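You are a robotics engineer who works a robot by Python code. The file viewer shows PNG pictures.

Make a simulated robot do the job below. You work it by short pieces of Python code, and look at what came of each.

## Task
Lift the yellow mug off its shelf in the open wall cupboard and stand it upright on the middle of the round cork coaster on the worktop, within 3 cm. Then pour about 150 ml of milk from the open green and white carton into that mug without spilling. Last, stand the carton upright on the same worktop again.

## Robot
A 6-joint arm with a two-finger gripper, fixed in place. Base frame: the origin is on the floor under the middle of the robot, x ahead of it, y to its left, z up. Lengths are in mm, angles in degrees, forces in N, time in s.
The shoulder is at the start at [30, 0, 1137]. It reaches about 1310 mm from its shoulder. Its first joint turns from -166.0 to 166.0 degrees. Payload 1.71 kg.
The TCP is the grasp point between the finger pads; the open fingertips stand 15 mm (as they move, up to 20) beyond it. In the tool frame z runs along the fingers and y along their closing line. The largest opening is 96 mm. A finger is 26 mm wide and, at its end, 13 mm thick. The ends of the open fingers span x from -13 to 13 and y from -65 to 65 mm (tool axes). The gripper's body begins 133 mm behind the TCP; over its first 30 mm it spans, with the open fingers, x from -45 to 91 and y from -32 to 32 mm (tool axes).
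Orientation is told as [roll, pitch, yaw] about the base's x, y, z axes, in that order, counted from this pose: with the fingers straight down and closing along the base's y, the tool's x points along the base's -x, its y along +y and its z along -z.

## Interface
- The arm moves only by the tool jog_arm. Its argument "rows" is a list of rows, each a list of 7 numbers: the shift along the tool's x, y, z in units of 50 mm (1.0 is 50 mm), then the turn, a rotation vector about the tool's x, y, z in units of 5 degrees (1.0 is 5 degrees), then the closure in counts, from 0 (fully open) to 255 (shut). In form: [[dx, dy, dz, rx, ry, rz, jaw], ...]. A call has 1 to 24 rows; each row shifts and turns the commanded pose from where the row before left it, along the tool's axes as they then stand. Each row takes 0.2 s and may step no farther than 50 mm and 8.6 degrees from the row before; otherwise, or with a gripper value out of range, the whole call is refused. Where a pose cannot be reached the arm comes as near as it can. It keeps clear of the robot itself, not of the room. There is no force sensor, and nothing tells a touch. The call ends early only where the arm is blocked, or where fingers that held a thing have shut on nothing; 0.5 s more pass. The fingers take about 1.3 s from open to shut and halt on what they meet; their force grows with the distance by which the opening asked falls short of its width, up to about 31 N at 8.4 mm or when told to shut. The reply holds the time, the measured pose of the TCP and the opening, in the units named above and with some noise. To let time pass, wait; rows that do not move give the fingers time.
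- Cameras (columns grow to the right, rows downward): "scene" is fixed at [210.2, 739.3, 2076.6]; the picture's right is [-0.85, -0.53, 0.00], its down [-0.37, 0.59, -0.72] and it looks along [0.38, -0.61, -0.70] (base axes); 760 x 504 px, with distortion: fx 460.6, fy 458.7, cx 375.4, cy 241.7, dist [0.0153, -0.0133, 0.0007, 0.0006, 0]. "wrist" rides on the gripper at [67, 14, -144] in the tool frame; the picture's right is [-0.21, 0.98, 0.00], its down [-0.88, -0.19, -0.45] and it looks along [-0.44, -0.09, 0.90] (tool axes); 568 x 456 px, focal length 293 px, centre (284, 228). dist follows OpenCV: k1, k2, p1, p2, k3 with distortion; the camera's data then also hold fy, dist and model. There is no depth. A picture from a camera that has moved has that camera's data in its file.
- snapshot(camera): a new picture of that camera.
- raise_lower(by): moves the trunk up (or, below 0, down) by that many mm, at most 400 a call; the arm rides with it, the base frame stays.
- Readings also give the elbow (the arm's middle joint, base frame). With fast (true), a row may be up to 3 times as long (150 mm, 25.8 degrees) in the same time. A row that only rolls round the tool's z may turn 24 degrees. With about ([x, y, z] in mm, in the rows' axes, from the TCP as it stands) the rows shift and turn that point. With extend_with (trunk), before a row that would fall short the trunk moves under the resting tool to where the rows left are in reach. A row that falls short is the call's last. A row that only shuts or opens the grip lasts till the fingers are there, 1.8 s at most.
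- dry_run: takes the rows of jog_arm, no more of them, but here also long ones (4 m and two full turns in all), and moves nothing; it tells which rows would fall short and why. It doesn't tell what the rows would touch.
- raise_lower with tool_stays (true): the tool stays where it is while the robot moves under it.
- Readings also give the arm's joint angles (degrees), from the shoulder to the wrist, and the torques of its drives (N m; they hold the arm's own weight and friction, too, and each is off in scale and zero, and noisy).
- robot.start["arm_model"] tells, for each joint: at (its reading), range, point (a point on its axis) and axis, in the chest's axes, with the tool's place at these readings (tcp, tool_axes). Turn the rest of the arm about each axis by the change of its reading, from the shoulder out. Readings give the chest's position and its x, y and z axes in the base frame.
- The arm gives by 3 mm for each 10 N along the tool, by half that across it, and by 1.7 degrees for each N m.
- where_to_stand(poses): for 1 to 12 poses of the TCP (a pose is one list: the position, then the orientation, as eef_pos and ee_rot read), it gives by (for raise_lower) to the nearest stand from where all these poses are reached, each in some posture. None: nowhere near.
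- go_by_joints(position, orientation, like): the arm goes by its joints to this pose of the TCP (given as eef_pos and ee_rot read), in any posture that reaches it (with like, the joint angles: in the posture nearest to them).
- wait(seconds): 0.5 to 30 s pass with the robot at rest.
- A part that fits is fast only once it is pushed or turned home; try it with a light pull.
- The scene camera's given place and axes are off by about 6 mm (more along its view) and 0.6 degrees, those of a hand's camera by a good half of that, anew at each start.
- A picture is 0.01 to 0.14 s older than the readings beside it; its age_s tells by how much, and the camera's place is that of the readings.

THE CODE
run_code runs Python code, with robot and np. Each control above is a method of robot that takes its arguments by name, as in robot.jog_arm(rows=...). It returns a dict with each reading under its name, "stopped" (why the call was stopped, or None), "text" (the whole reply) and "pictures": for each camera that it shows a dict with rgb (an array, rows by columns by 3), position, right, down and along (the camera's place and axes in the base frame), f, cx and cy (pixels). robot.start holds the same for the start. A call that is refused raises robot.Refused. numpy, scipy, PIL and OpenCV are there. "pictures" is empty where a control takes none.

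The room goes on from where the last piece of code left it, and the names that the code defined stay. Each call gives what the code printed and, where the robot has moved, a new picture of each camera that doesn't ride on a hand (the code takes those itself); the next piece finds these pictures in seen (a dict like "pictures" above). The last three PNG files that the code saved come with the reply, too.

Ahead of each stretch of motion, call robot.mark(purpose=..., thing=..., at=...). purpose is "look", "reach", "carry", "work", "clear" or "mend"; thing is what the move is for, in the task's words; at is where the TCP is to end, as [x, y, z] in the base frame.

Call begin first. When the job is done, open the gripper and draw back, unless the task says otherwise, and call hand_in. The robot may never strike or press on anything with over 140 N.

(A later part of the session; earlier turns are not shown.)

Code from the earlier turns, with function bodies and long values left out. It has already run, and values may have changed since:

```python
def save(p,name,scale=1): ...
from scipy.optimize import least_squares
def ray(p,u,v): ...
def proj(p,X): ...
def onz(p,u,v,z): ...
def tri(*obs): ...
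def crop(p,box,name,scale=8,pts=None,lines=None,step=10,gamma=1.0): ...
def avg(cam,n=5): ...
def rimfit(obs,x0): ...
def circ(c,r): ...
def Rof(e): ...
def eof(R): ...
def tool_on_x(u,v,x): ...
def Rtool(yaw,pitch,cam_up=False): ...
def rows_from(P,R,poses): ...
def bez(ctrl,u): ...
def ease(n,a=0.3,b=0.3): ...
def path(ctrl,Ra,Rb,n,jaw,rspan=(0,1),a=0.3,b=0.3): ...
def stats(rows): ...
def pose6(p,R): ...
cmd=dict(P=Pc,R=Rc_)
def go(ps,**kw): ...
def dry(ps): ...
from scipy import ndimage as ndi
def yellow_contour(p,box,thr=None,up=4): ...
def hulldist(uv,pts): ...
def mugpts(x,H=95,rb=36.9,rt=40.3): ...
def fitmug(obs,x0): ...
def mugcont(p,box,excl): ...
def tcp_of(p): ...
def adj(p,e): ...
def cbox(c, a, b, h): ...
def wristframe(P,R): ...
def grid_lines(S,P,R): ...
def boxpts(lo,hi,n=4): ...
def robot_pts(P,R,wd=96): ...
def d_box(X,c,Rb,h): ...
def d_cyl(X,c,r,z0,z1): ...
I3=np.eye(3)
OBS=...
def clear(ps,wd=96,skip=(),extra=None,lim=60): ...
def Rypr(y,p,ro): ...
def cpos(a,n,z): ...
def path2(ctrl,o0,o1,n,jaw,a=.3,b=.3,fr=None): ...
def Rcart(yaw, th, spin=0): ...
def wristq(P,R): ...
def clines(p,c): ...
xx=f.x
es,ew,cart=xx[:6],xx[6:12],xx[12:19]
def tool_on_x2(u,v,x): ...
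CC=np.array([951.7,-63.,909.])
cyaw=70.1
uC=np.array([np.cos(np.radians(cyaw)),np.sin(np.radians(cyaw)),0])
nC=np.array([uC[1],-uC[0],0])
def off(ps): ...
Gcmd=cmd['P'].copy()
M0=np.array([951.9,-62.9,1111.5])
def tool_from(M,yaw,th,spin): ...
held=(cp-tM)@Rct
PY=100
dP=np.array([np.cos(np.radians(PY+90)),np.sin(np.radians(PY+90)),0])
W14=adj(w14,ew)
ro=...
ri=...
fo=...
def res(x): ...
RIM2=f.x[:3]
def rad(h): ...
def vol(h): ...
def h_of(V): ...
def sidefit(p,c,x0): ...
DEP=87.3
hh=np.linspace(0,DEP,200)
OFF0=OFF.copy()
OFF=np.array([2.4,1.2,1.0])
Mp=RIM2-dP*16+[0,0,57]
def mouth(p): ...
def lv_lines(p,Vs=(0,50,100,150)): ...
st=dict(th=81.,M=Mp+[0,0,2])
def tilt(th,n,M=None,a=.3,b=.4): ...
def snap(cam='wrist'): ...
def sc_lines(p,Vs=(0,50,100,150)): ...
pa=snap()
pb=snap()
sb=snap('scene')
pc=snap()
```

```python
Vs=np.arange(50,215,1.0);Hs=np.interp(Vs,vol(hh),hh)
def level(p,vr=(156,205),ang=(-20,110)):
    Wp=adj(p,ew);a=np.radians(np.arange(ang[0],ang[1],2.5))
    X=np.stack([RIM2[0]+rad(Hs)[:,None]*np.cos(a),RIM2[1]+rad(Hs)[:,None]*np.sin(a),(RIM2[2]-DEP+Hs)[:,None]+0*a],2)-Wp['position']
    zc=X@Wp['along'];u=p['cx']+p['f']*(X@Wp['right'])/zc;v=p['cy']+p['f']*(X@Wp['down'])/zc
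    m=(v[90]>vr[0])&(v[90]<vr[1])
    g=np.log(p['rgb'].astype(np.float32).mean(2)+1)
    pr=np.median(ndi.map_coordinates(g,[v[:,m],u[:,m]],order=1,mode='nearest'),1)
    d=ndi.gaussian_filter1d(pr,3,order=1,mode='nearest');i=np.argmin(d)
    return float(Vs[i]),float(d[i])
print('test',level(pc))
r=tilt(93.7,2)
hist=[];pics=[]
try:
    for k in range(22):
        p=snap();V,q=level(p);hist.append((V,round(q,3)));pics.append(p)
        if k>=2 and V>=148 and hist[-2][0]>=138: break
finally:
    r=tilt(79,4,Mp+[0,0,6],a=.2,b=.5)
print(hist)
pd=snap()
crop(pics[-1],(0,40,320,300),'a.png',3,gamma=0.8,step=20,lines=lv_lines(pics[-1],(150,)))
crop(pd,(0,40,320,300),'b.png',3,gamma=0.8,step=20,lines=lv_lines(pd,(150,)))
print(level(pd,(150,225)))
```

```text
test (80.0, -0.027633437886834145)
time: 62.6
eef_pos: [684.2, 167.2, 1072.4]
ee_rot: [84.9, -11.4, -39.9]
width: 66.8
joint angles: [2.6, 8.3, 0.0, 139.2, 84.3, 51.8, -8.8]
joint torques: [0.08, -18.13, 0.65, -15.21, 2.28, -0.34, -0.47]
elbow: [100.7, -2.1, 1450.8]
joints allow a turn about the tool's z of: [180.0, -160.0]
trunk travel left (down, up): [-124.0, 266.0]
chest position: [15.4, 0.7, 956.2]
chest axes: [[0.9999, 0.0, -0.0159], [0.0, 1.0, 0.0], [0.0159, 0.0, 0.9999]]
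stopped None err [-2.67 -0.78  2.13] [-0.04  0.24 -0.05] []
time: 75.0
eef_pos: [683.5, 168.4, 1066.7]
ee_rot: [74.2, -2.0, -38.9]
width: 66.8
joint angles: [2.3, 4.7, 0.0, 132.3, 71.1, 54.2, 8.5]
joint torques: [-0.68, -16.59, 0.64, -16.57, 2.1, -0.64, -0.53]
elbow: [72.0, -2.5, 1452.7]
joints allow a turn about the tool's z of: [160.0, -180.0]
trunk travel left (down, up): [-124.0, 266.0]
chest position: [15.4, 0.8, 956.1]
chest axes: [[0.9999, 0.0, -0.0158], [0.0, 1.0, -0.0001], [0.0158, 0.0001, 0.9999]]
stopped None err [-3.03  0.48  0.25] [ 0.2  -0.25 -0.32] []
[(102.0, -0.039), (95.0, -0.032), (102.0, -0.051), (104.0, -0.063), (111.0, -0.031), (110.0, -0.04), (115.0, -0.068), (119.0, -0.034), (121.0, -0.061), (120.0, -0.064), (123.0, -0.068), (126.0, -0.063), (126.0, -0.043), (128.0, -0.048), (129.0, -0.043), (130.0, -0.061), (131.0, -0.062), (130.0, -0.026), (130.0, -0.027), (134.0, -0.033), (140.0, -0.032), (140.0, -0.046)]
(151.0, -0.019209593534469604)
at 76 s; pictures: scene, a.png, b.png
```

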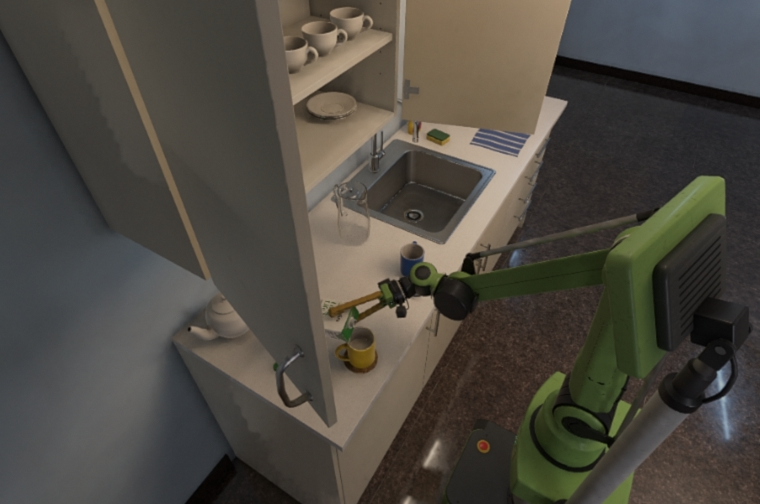

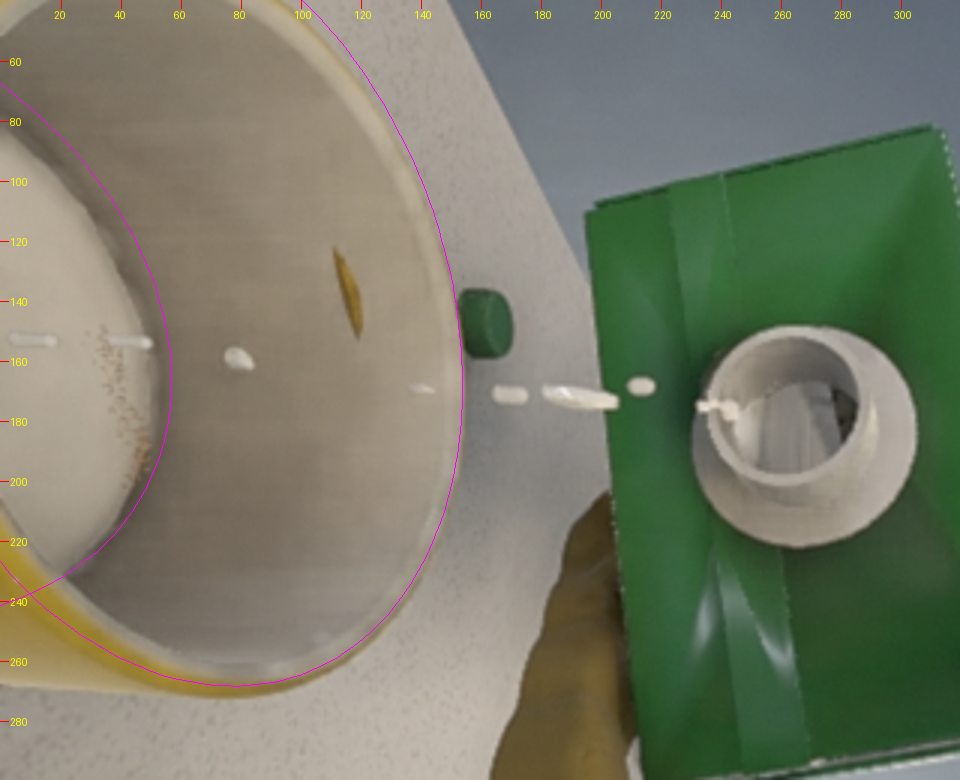

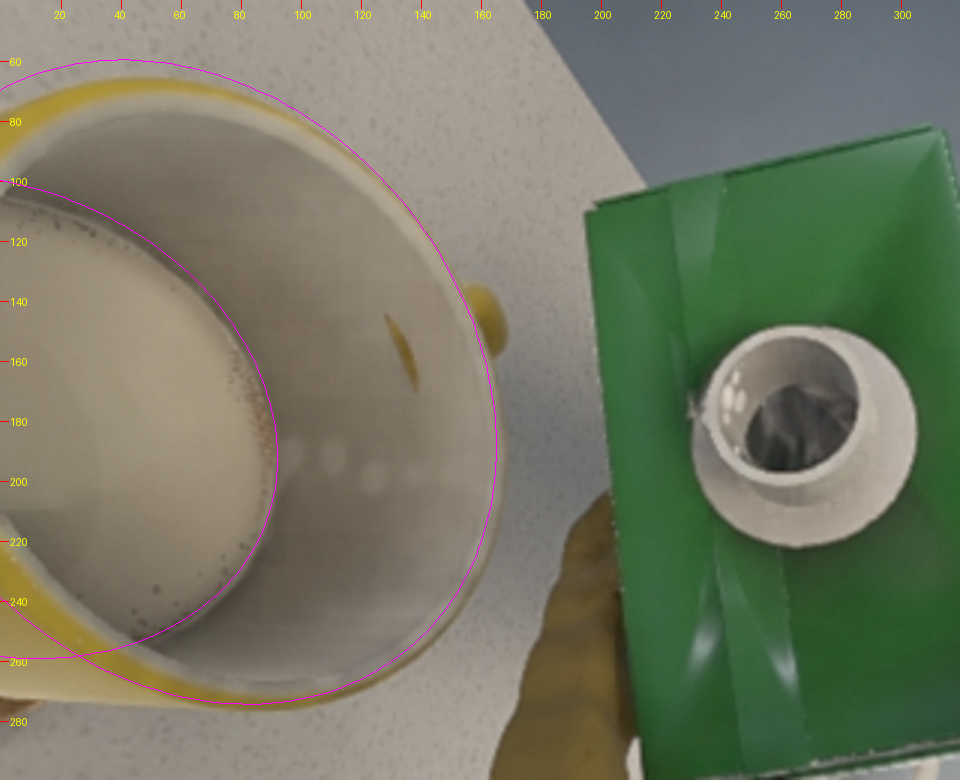

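```python
w16=avg('wrist',3);sc16=avg('scene',3)
print(level(w16,(150,225)),mouth(w16))
crop(w16,(0,55,190,290),'a.png',5,gamma=0.8)
crop(sc16,(335,310,385,375),'b.png',14,gamma=0.7,lines=sc_lines(sc16,(100,150,200)))
save(w16,'c.png',2)
```

```text
(143.0, -0.02367594838142395) (array([ 638.06,  164.73, 1072.89]), np.float64(79.36642553097616))
at 77 s; pictures: a.png, b.png, c.png
```

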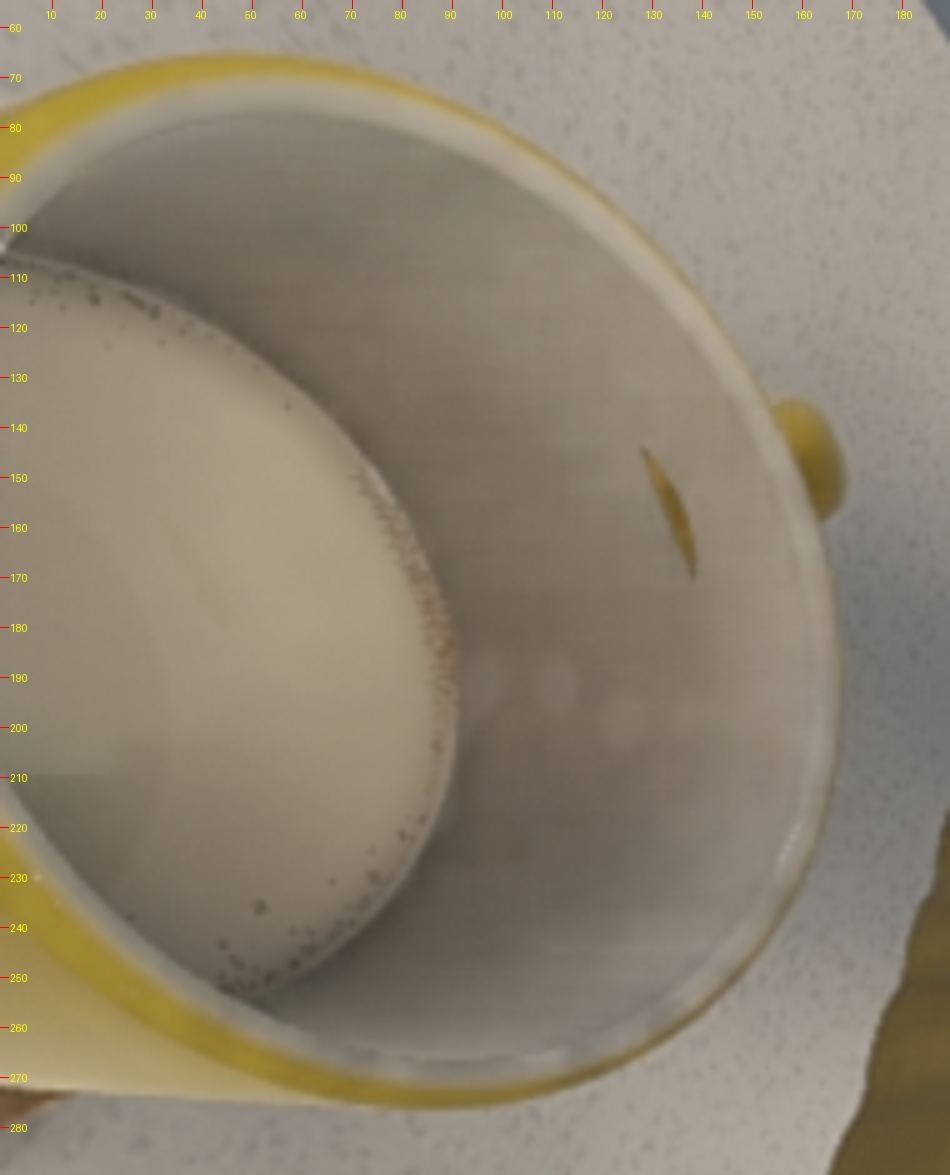

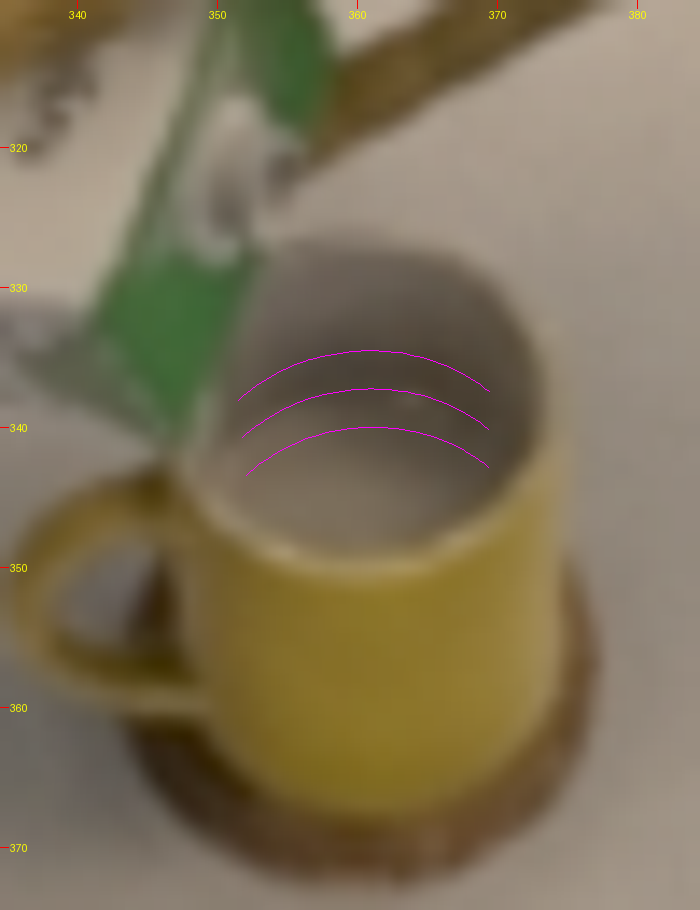

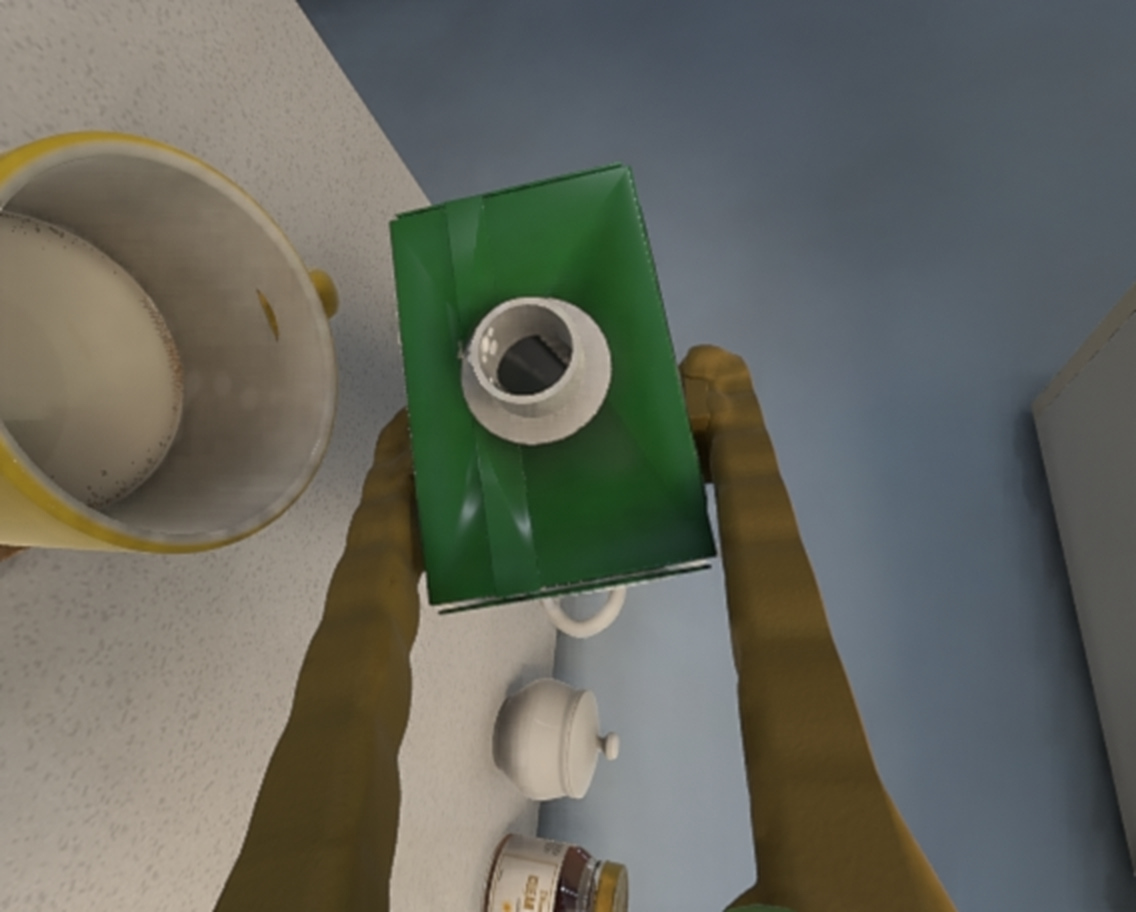

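```python
W16=adj(w16,ew)
ro2=np.array([(20,68),(45,64.7),(70,67),(100,79),(120,93),(140,115),(154,135),(164,160),(168.5,192),(163,226),(150,249),(125,269),(88,276.3)])
ri2=np.array([(1,104),(20,85.3),(57,76.5),(90,83.5),(110,95),(130,114),(100,266.5),(80,265.5),(50,256),(20,235),(0,210)])
mk=np.array([(2,104.3),(20,109),(40,117.5),(60,130.5),(75,146.5),(85,164.5),(91,185),(91.3,200),(88,217),(80,233),(65,247),(50,255)])
def res(x):
    c1,c2,ri_,rf,dep,dl=x[:3],x[3:6],x[6],x[7],x[8],x[9]
    rl=ri_+(rf-ri_)*dl/dep
    return np.r_[hulldist(proj(W14,circ(c1-[0,0,1],40)),ro),hulldist(proj(W14,circ(c1-[0,0,0.7],ri_)),ri),hulldist(proj(W14,circ(c1-[0,0,dep],rf)),fo),
      hulldist(proj(W16,circ(c2-[0,0,1],40)),ro2),hulldist(proj(W16,circ(c2-[0,0,0.7],ri_)),ri2),hulldist(proj(W16,circ(c2-[0,0,dl],rl)),mk),(ri_-rf-2.1)*wgt]
for wgt in (0.01,20):
    f=least_squares(res,[*RIM2,*RIM2,35.8,33.6,87,47]);y=f.x;h=y[8]-y[9];rl=y[6]+(y[7]-y[6])*y[9]/y[8]
    print(y,np.std(f.fun),'h',h,'V',np.pi*h*(y[7]**2+y[7]*rl+rl**2)/3000)
```

```text
[ 622.38  162.15 1009.67  623.69  161.12 1010.87   35.86   34.26   88.72
   48.86] 0.6526571539927224 h 39.853859941758955 V 150.03664151174027
[ 622.39  162.15 1009.67  623.7   161.12 1010.86   35.88   33.78   87.49
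   48.44] 0.6608840117741748 h 39.051292758444944 V 143.91409744926844
at 77 s; pictures: none, as the robot has not moved
```

```python
np.set_printoptions(precision=1,suppress=True)
SH=uC*25-nC*18
Mend=M0+SH+[0,0,-1.5]+OFF0-OFF
n=24
Ms=path([st['M'],st['M']-dP*25+[0,0,70],[760,130,1150],Mend+[-60,50,35],Mend+[0,0,32],Mend],I3,I3,n,255,a=.25,b=.55)
ft=np.r_[ease(16,.35,.4),np.ones(8)];fy=np.r_[ease(19,.35,.4),np.ones(5)]
ps6=[tool_from(Ms[i][0],PY+(cyaw-PY)*fy[i],79*(1-ft[i]),12*(1-ft[i])) for i in range(n)]
clear(ps6,67,skip=('carton',),extra=held)
print([round((held@R_.T+p)[:,2].min()-909,0) for p,R_,j in ps6])
print([round(float(OBS['mug'](robot_pts(p,R_,67)['fing']).min()),0) for p,R_,j in ps6[:6]])
print([(m[0]-Mend).round(1) for m in Ms[-7:]])
print(ps6[-1][0]+OFF,Gcmd+SH)
dry(off(ps6))
```

```text
{('fing', 'mug'): (10.3, 0), ('fing', 'handle'): (29.2, 0), ('held', 'mug'): (25.7, 0), ('held', 'handle'): (28.6, 0), ('held', 'top'): (-1.6, 23), ('cam', 'cup'): (56.1, 12), ('j6', 'cup'): (16.6, 14), ('disc', 'cup'): (39.9, 19), ('held', 'sugar'): (45.2, 23), ('lever', 'cup'): (34.5, 23), ('body', 'jug'): (46.2, 23), ('held', 'jar'): (54.6, 23), ('fing', 'jar'): (58.3, 23)}
[np.float64(88.0), np.float64(88.0), np.float64(86.0), np.float64(82.0), np.float64(75.0), np.float64(66.0), np.float64(57.0), np.float64(48.0), np.float64(41.0), np.float64(34.0), np.float64(30.0), np.float64(28.0), np.float64(28.0), np.float64(28.0), np.float64(27.0), np.float64(26.0), np.float64(24.0), np.float64(21.0), np.float64(17.0), np.float64(13.0), np.float64(7.0), np.float64(2.0), np.float64(-2.0), np.float64(-4.0)]
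[10.0, 17.0, 27.0, 39.0, 52.0, 66.0]
[array([-29. ,  24.6,  24.3]), array([-18.4,  15.6,  20.8]), array([-9.8,  8.3, 16.4]), array([-3.8,  3.2, 11. ]), array([-0.8,  0.7,  5.4]), array([-0. ,  0. ,  1.4]), array([0., 0., 0.])]
[ 944.8  -39.  1062.2] [ 944.4  -38.6 1065.4]
(24, 20.7, 7.5) every row is in reach
at 77 s; pictures: scene
```

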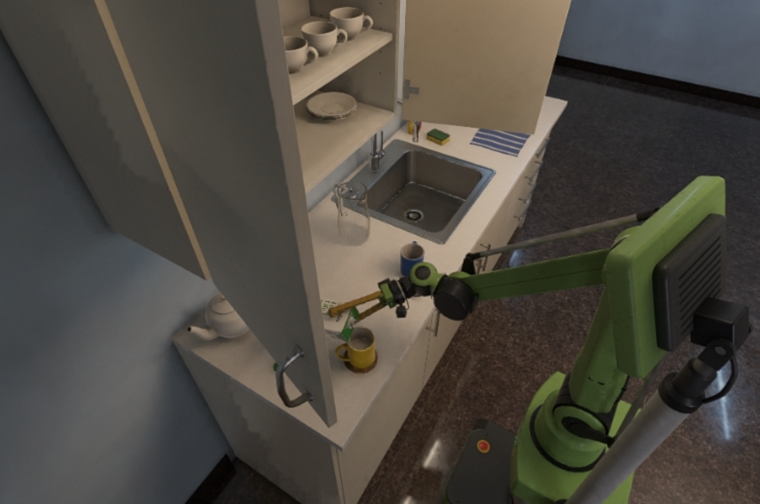

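```python
Mend=Mend+[0,0,1.7]
Ms=path([st['M'],st['M']-dP*25+[0,0,70],[760,130,1145],Mend+[-60,50,27],Mend+[0,0,28],Mend],I3,I3,n,255,a=.25,b=.55)
fy=np.r_[ease(17,.35,.4),np.ones(7)];ft=np.r_[ease(17,.35,.4),np.ones(7)]
ps6=[tool_from(Ms[i][0],PY+(cyaw-PY)*fy[i],79*(1-ft[i]),12*(1-ft[i])) for i in range(n)]
clear(ps6,67,skip=('carton',),extra=held)
assert stats(rows_from(cmd['P'],cmd['R'],off(ps6)))[2]<8.5
robot.mark(purpose="carry",thing="green and white milk carton",at=[float(v) for v in ps6[-1][0]])
r=go(off(ps6))
w17=avg('wrist',2);sc17=avg('scene',2);save(w17,'w17.png',2)
crop(sc17,(290,150,450,390),'c.png',4,gamma=0.7)
```

```text
{('fing', 'mug'): (10.4, 0), ('fing', 'handle'): (29.3, 0), ('held', 'mug'): (25.7, 0), ('held', 'handle'): (28.7, 0), ('held', 'top'): (0.1, 23), ('cam', 'cup'): (59.1, 12), ('j6', 'cup'): (20.5, 15), ('disc', 'cup'): (40.7, 19), ('held', 'sugar'): (45.2, 23), ('lever', 'cup'): (34.5, 23), ('body', 'jug'): (47.2, 23), ('held', 'jar'): (54.6, 23), ('fing', 'jar'): (59.3, 23)}
time: 82.1
eef_pos: [941.8, -39.3, 1065.4]
ee_rot: [0.6, 39.8, -109.7]
width: 66.8
joint angles: [12.8, 37.3, 0.0, 100.0, 39.9, 84.4, 94.7]
joint torques: [-0.34, -39.47, 0.53, -20.33, 1.2, -0.23, -0.36]
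elbow: [324.8, -68.1, 1354.0]
joints allow a turn about the tool's z of: [70.0, -260.0]
trunk travel left (down, up): [-124.0, 266.0]
chest position: [15.4, 0.8, 956.2]
chest axes: [[0.9999, 0.0, -0.0158], [0.0, 1.0, -0.0001], [0.0158, 0.0001, 0.9999]]
stopped None err [-3.  -0.3  1.5] [-0.3 -0.4 -0.2] []
at 82 s; pictures: scene, w17.png, c.png
```

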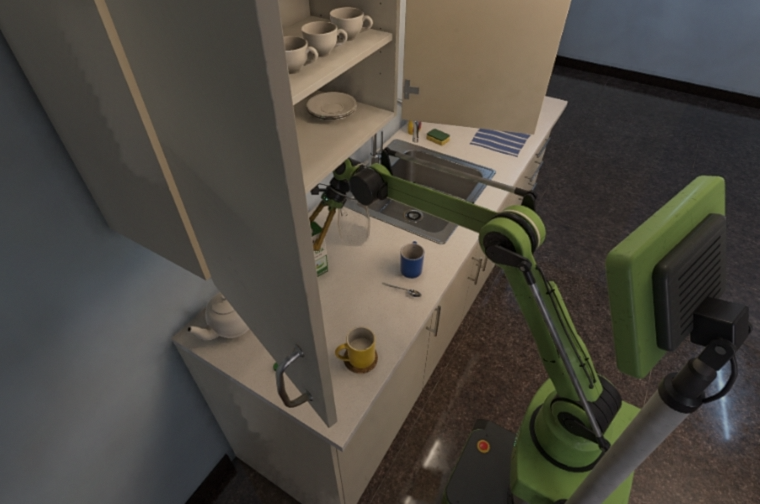

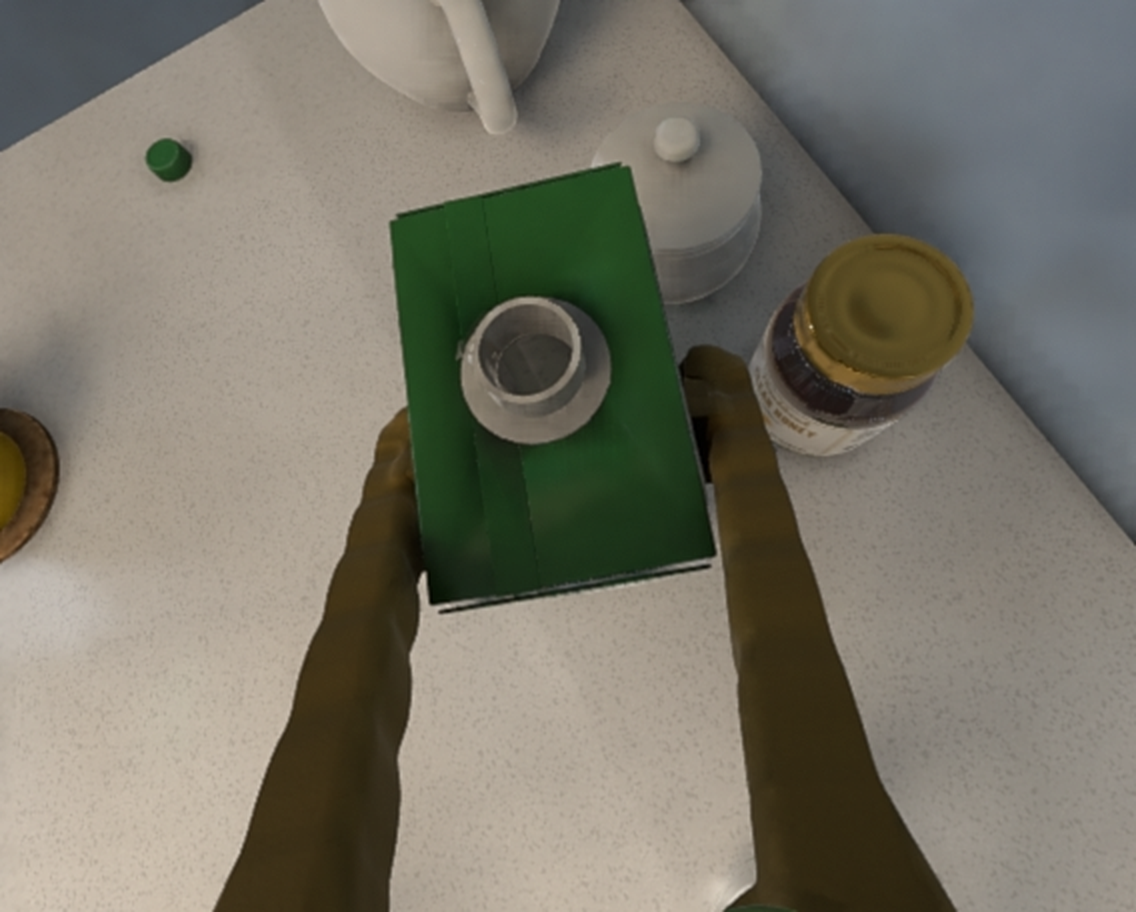

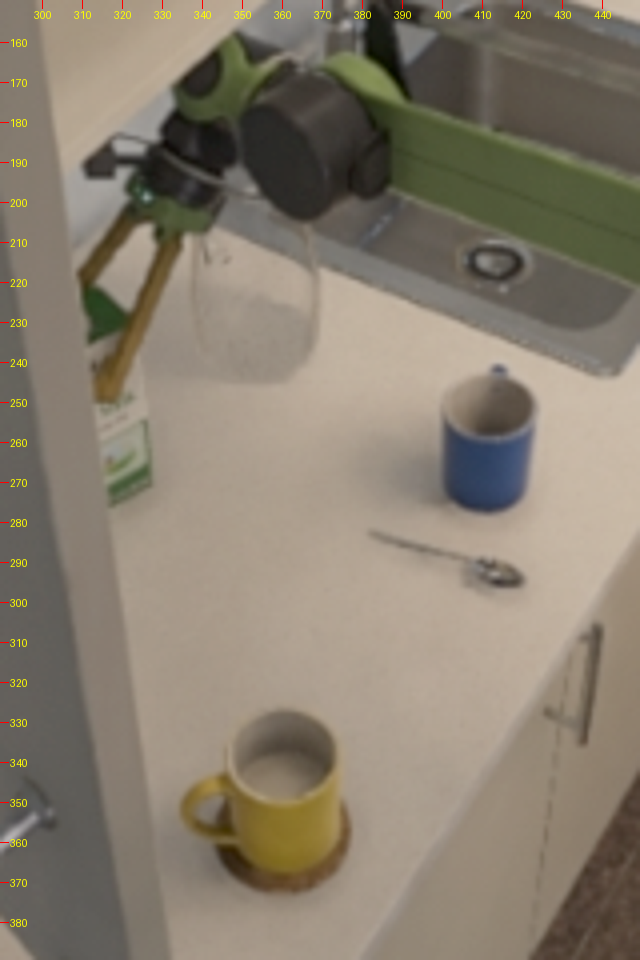

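```python
CC=CC+SH;OFF=OFF0
Pe=cpos(-84,-190,1125)
ps7=path2([cmd['P']-OFF,cpos(-40,0,1085),cpos(-85,0,1095),cpos(-100,22,1095),cpos(-86,-20,1095),cpos(-84,-80,1097),Pe],[cyaw,50,180],[cyaw,45,180],15,0,a=.3,b=.3,fr=np.r_[ease(6),np.ones(9)])
clear(ps7)
mind=min(OBS[o](X).min() for p,R_,j in ps7 for X in robot_pts(p,R_,96).values() for o in OBS);print(mind);assert mind>9
robot.mark(purpose="clear",thing="green and white milk carton",at=[float(v) for v in Pe])
r=go([(cmd['P'],cmd['R'],0),(cmd['P'],cmd['R'],0)]+off(ps7))
w18=avg('wrist',3);sc18=avg('scene',5);save(w18,'w18.png',2)
crop(sc18,(290,150,450,390),'c.png',4,gamma=0.7)
crop(sc18,(325,310,400,385),'b.png',12,gamma=0.7,lines=sc_lines(sc18,(150,)))
```

```text
{('fing', 'jar'): (55.0, 0), ('fing', 'carton'): (11.9, 0), ('body', 'jug'): (30.9, 3), ('j6', 'cup'): (26.5, 5), ('disc', 'cup'): (45.2, 3), ('lever', 'cup'): (37.2, 0), ('fing', 'jug'): (38.5, 4), ('cam', 'cup'): (51.9, 9)}
11.937836157932278
time: 86.6
eef_pos: [737.3, -48.0, 1125.9]
ee_rot: [0.1, 44.9, -109.8]
width: 96.2
joint angles: [19.0, 13.7, 0.0, 106.1, 45.3, 88.7, 89.9]
joint torques: [0.14, -25.31, 0.43, -19.04, 1.31, -0.19, -0.4]
elbow: [141.6, -39.0, 1440.9]
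joints allow a turn about the tool's z of: [80.0, -260.0]
trunk travel left (down, up): [-124.0, 266.0]
chest position: [15.4, 0.7, 956.2]
chest axes: [[0.9999, 0.0, -0.0158], [0.0, 1.0, 0.0], [0.0158, 0.0, 0.9999]]
stopped None err [-1.9 -0.7  2.5] [-0.1 -0.   0. ] []
at 87 s; pictures: scene, w18.png, c.png, b.png
```

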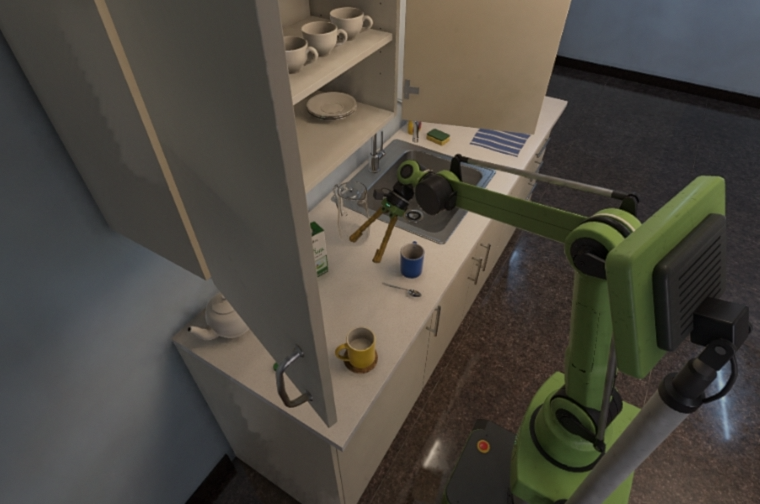

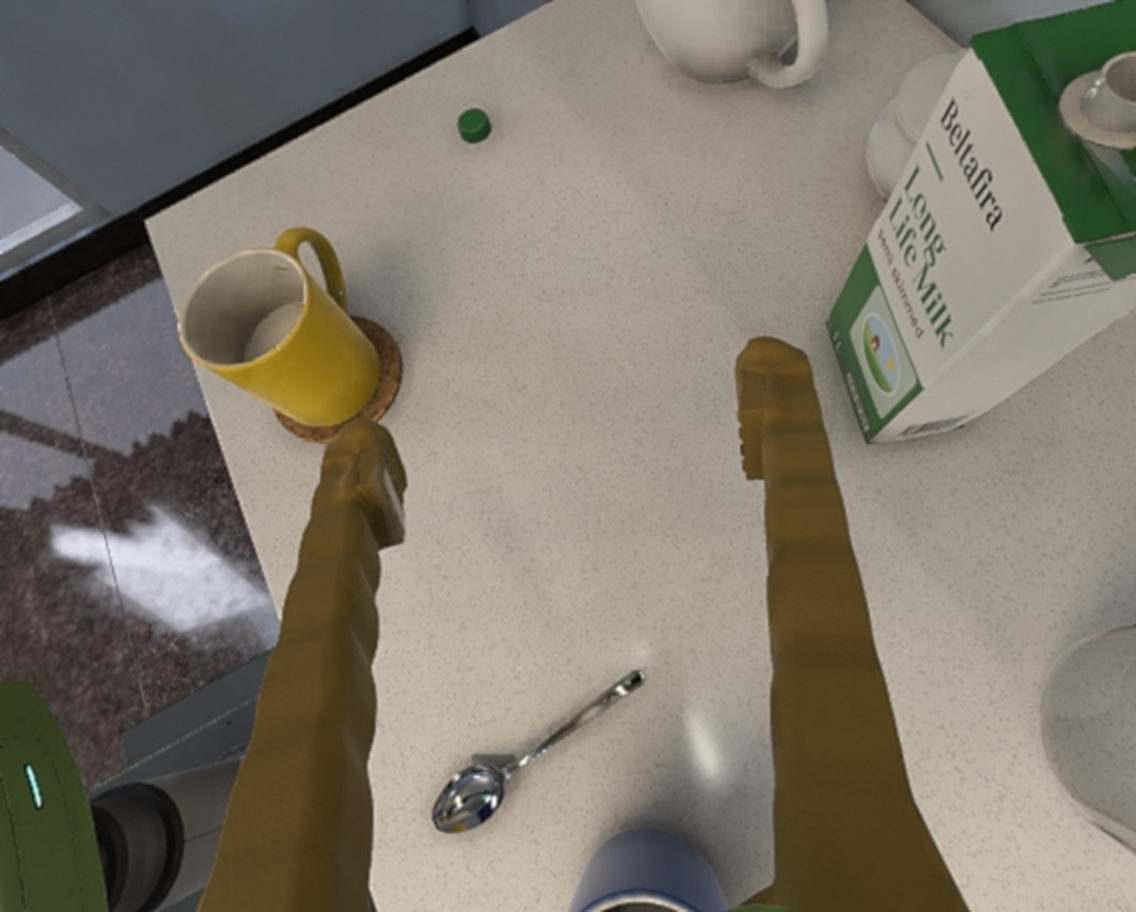

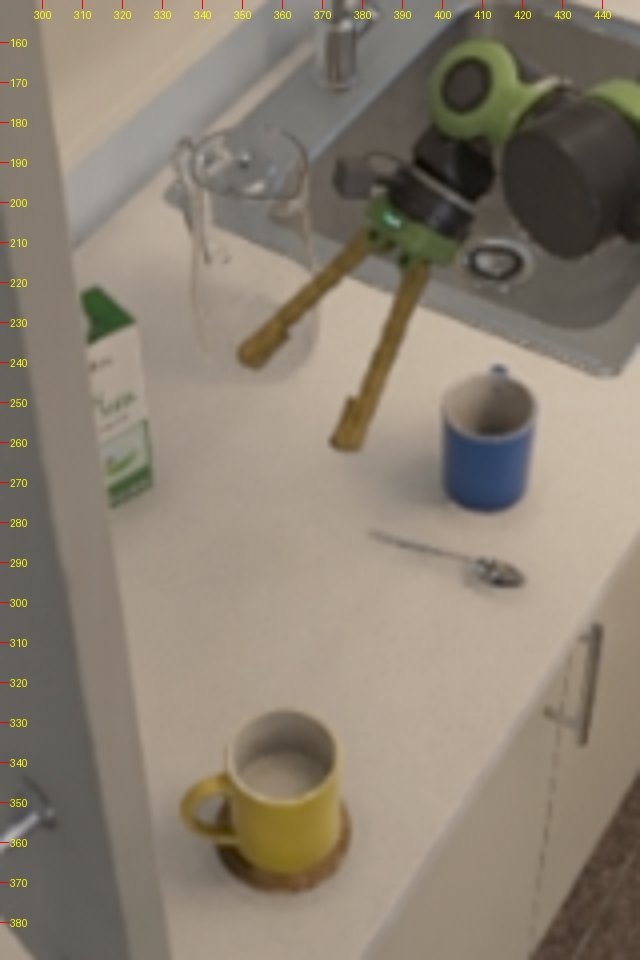

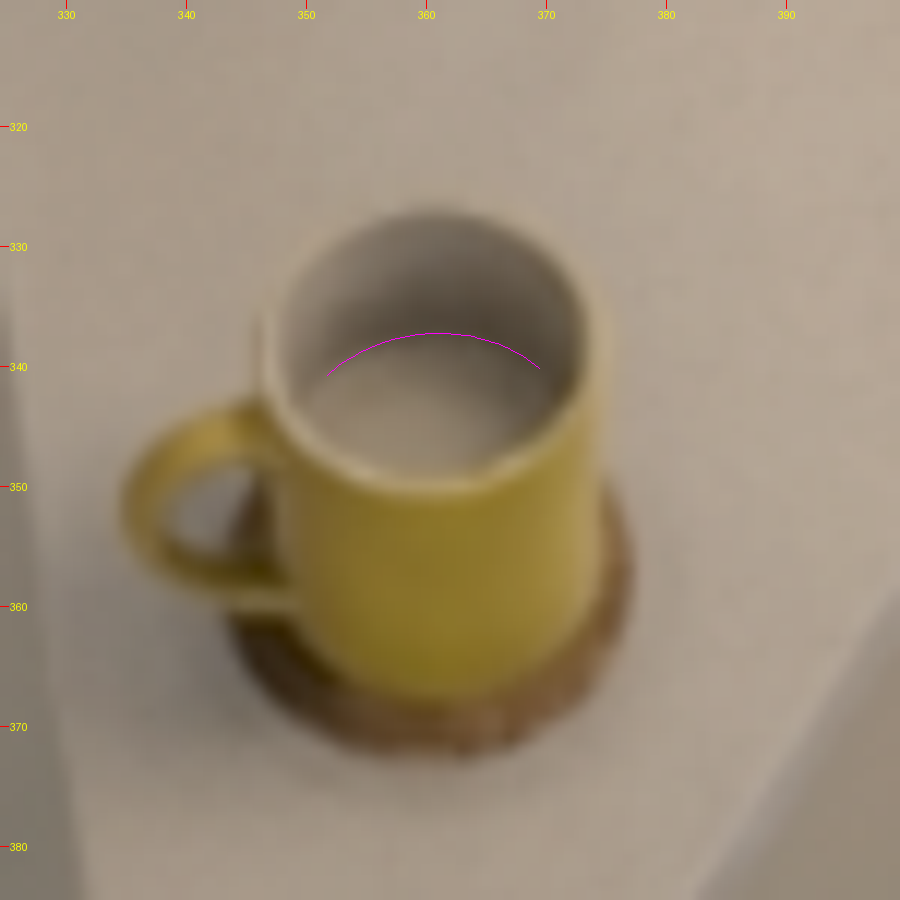

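```python
crop(w18,(70,95,260,245),'a.png',6)
crop(w18,(200,200,440,430),'b.png',4,step=20)
print(np.hypot(*(RIM2[:2]-xx[19:21])))
```

```text
1.56306843913839
at 87 s; pictures: a.png, b.png
```

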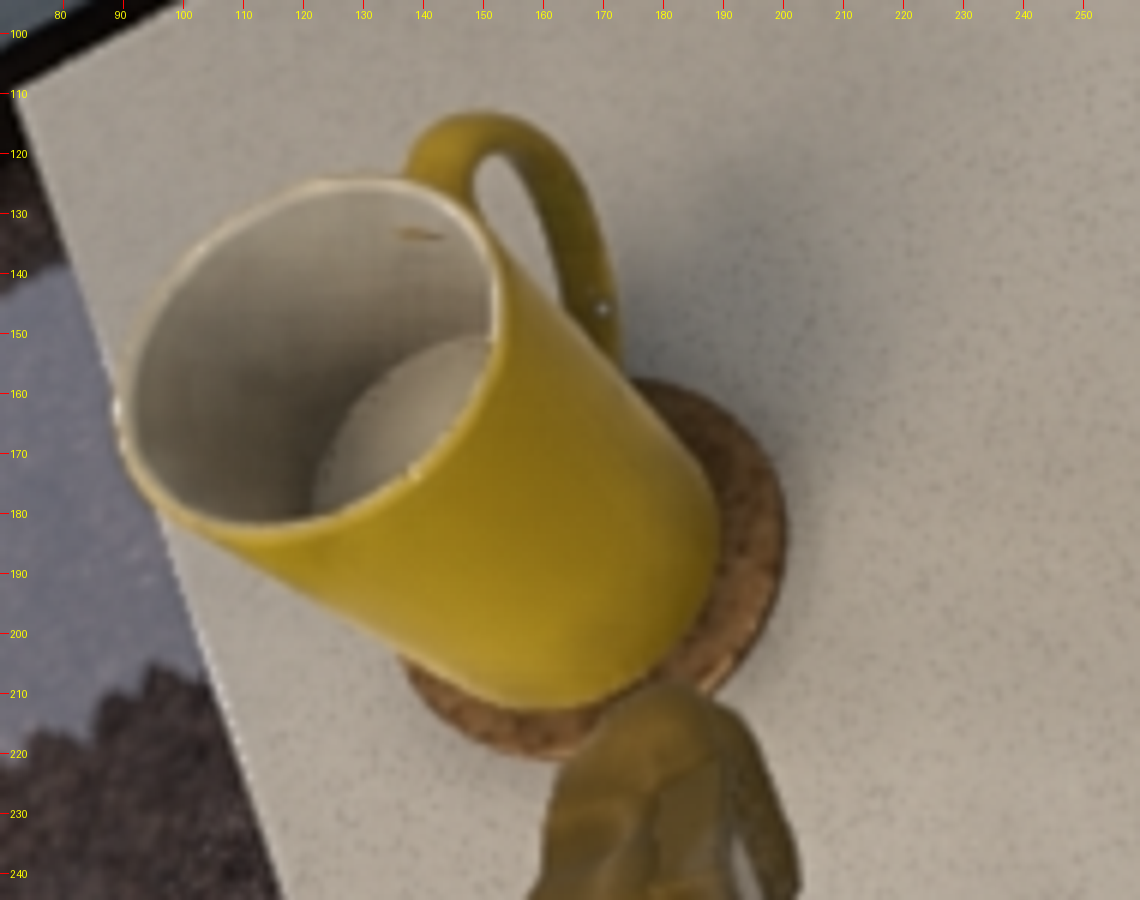

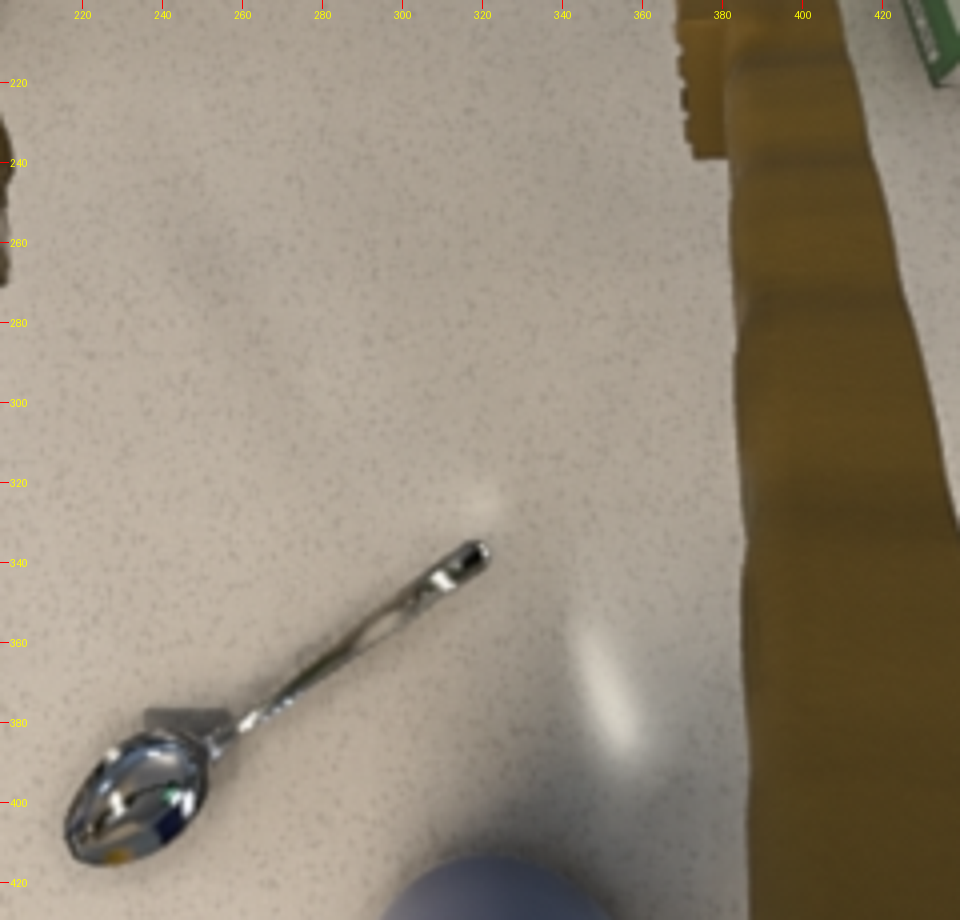

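Request:
hand_in()

```text
Handed in.
```

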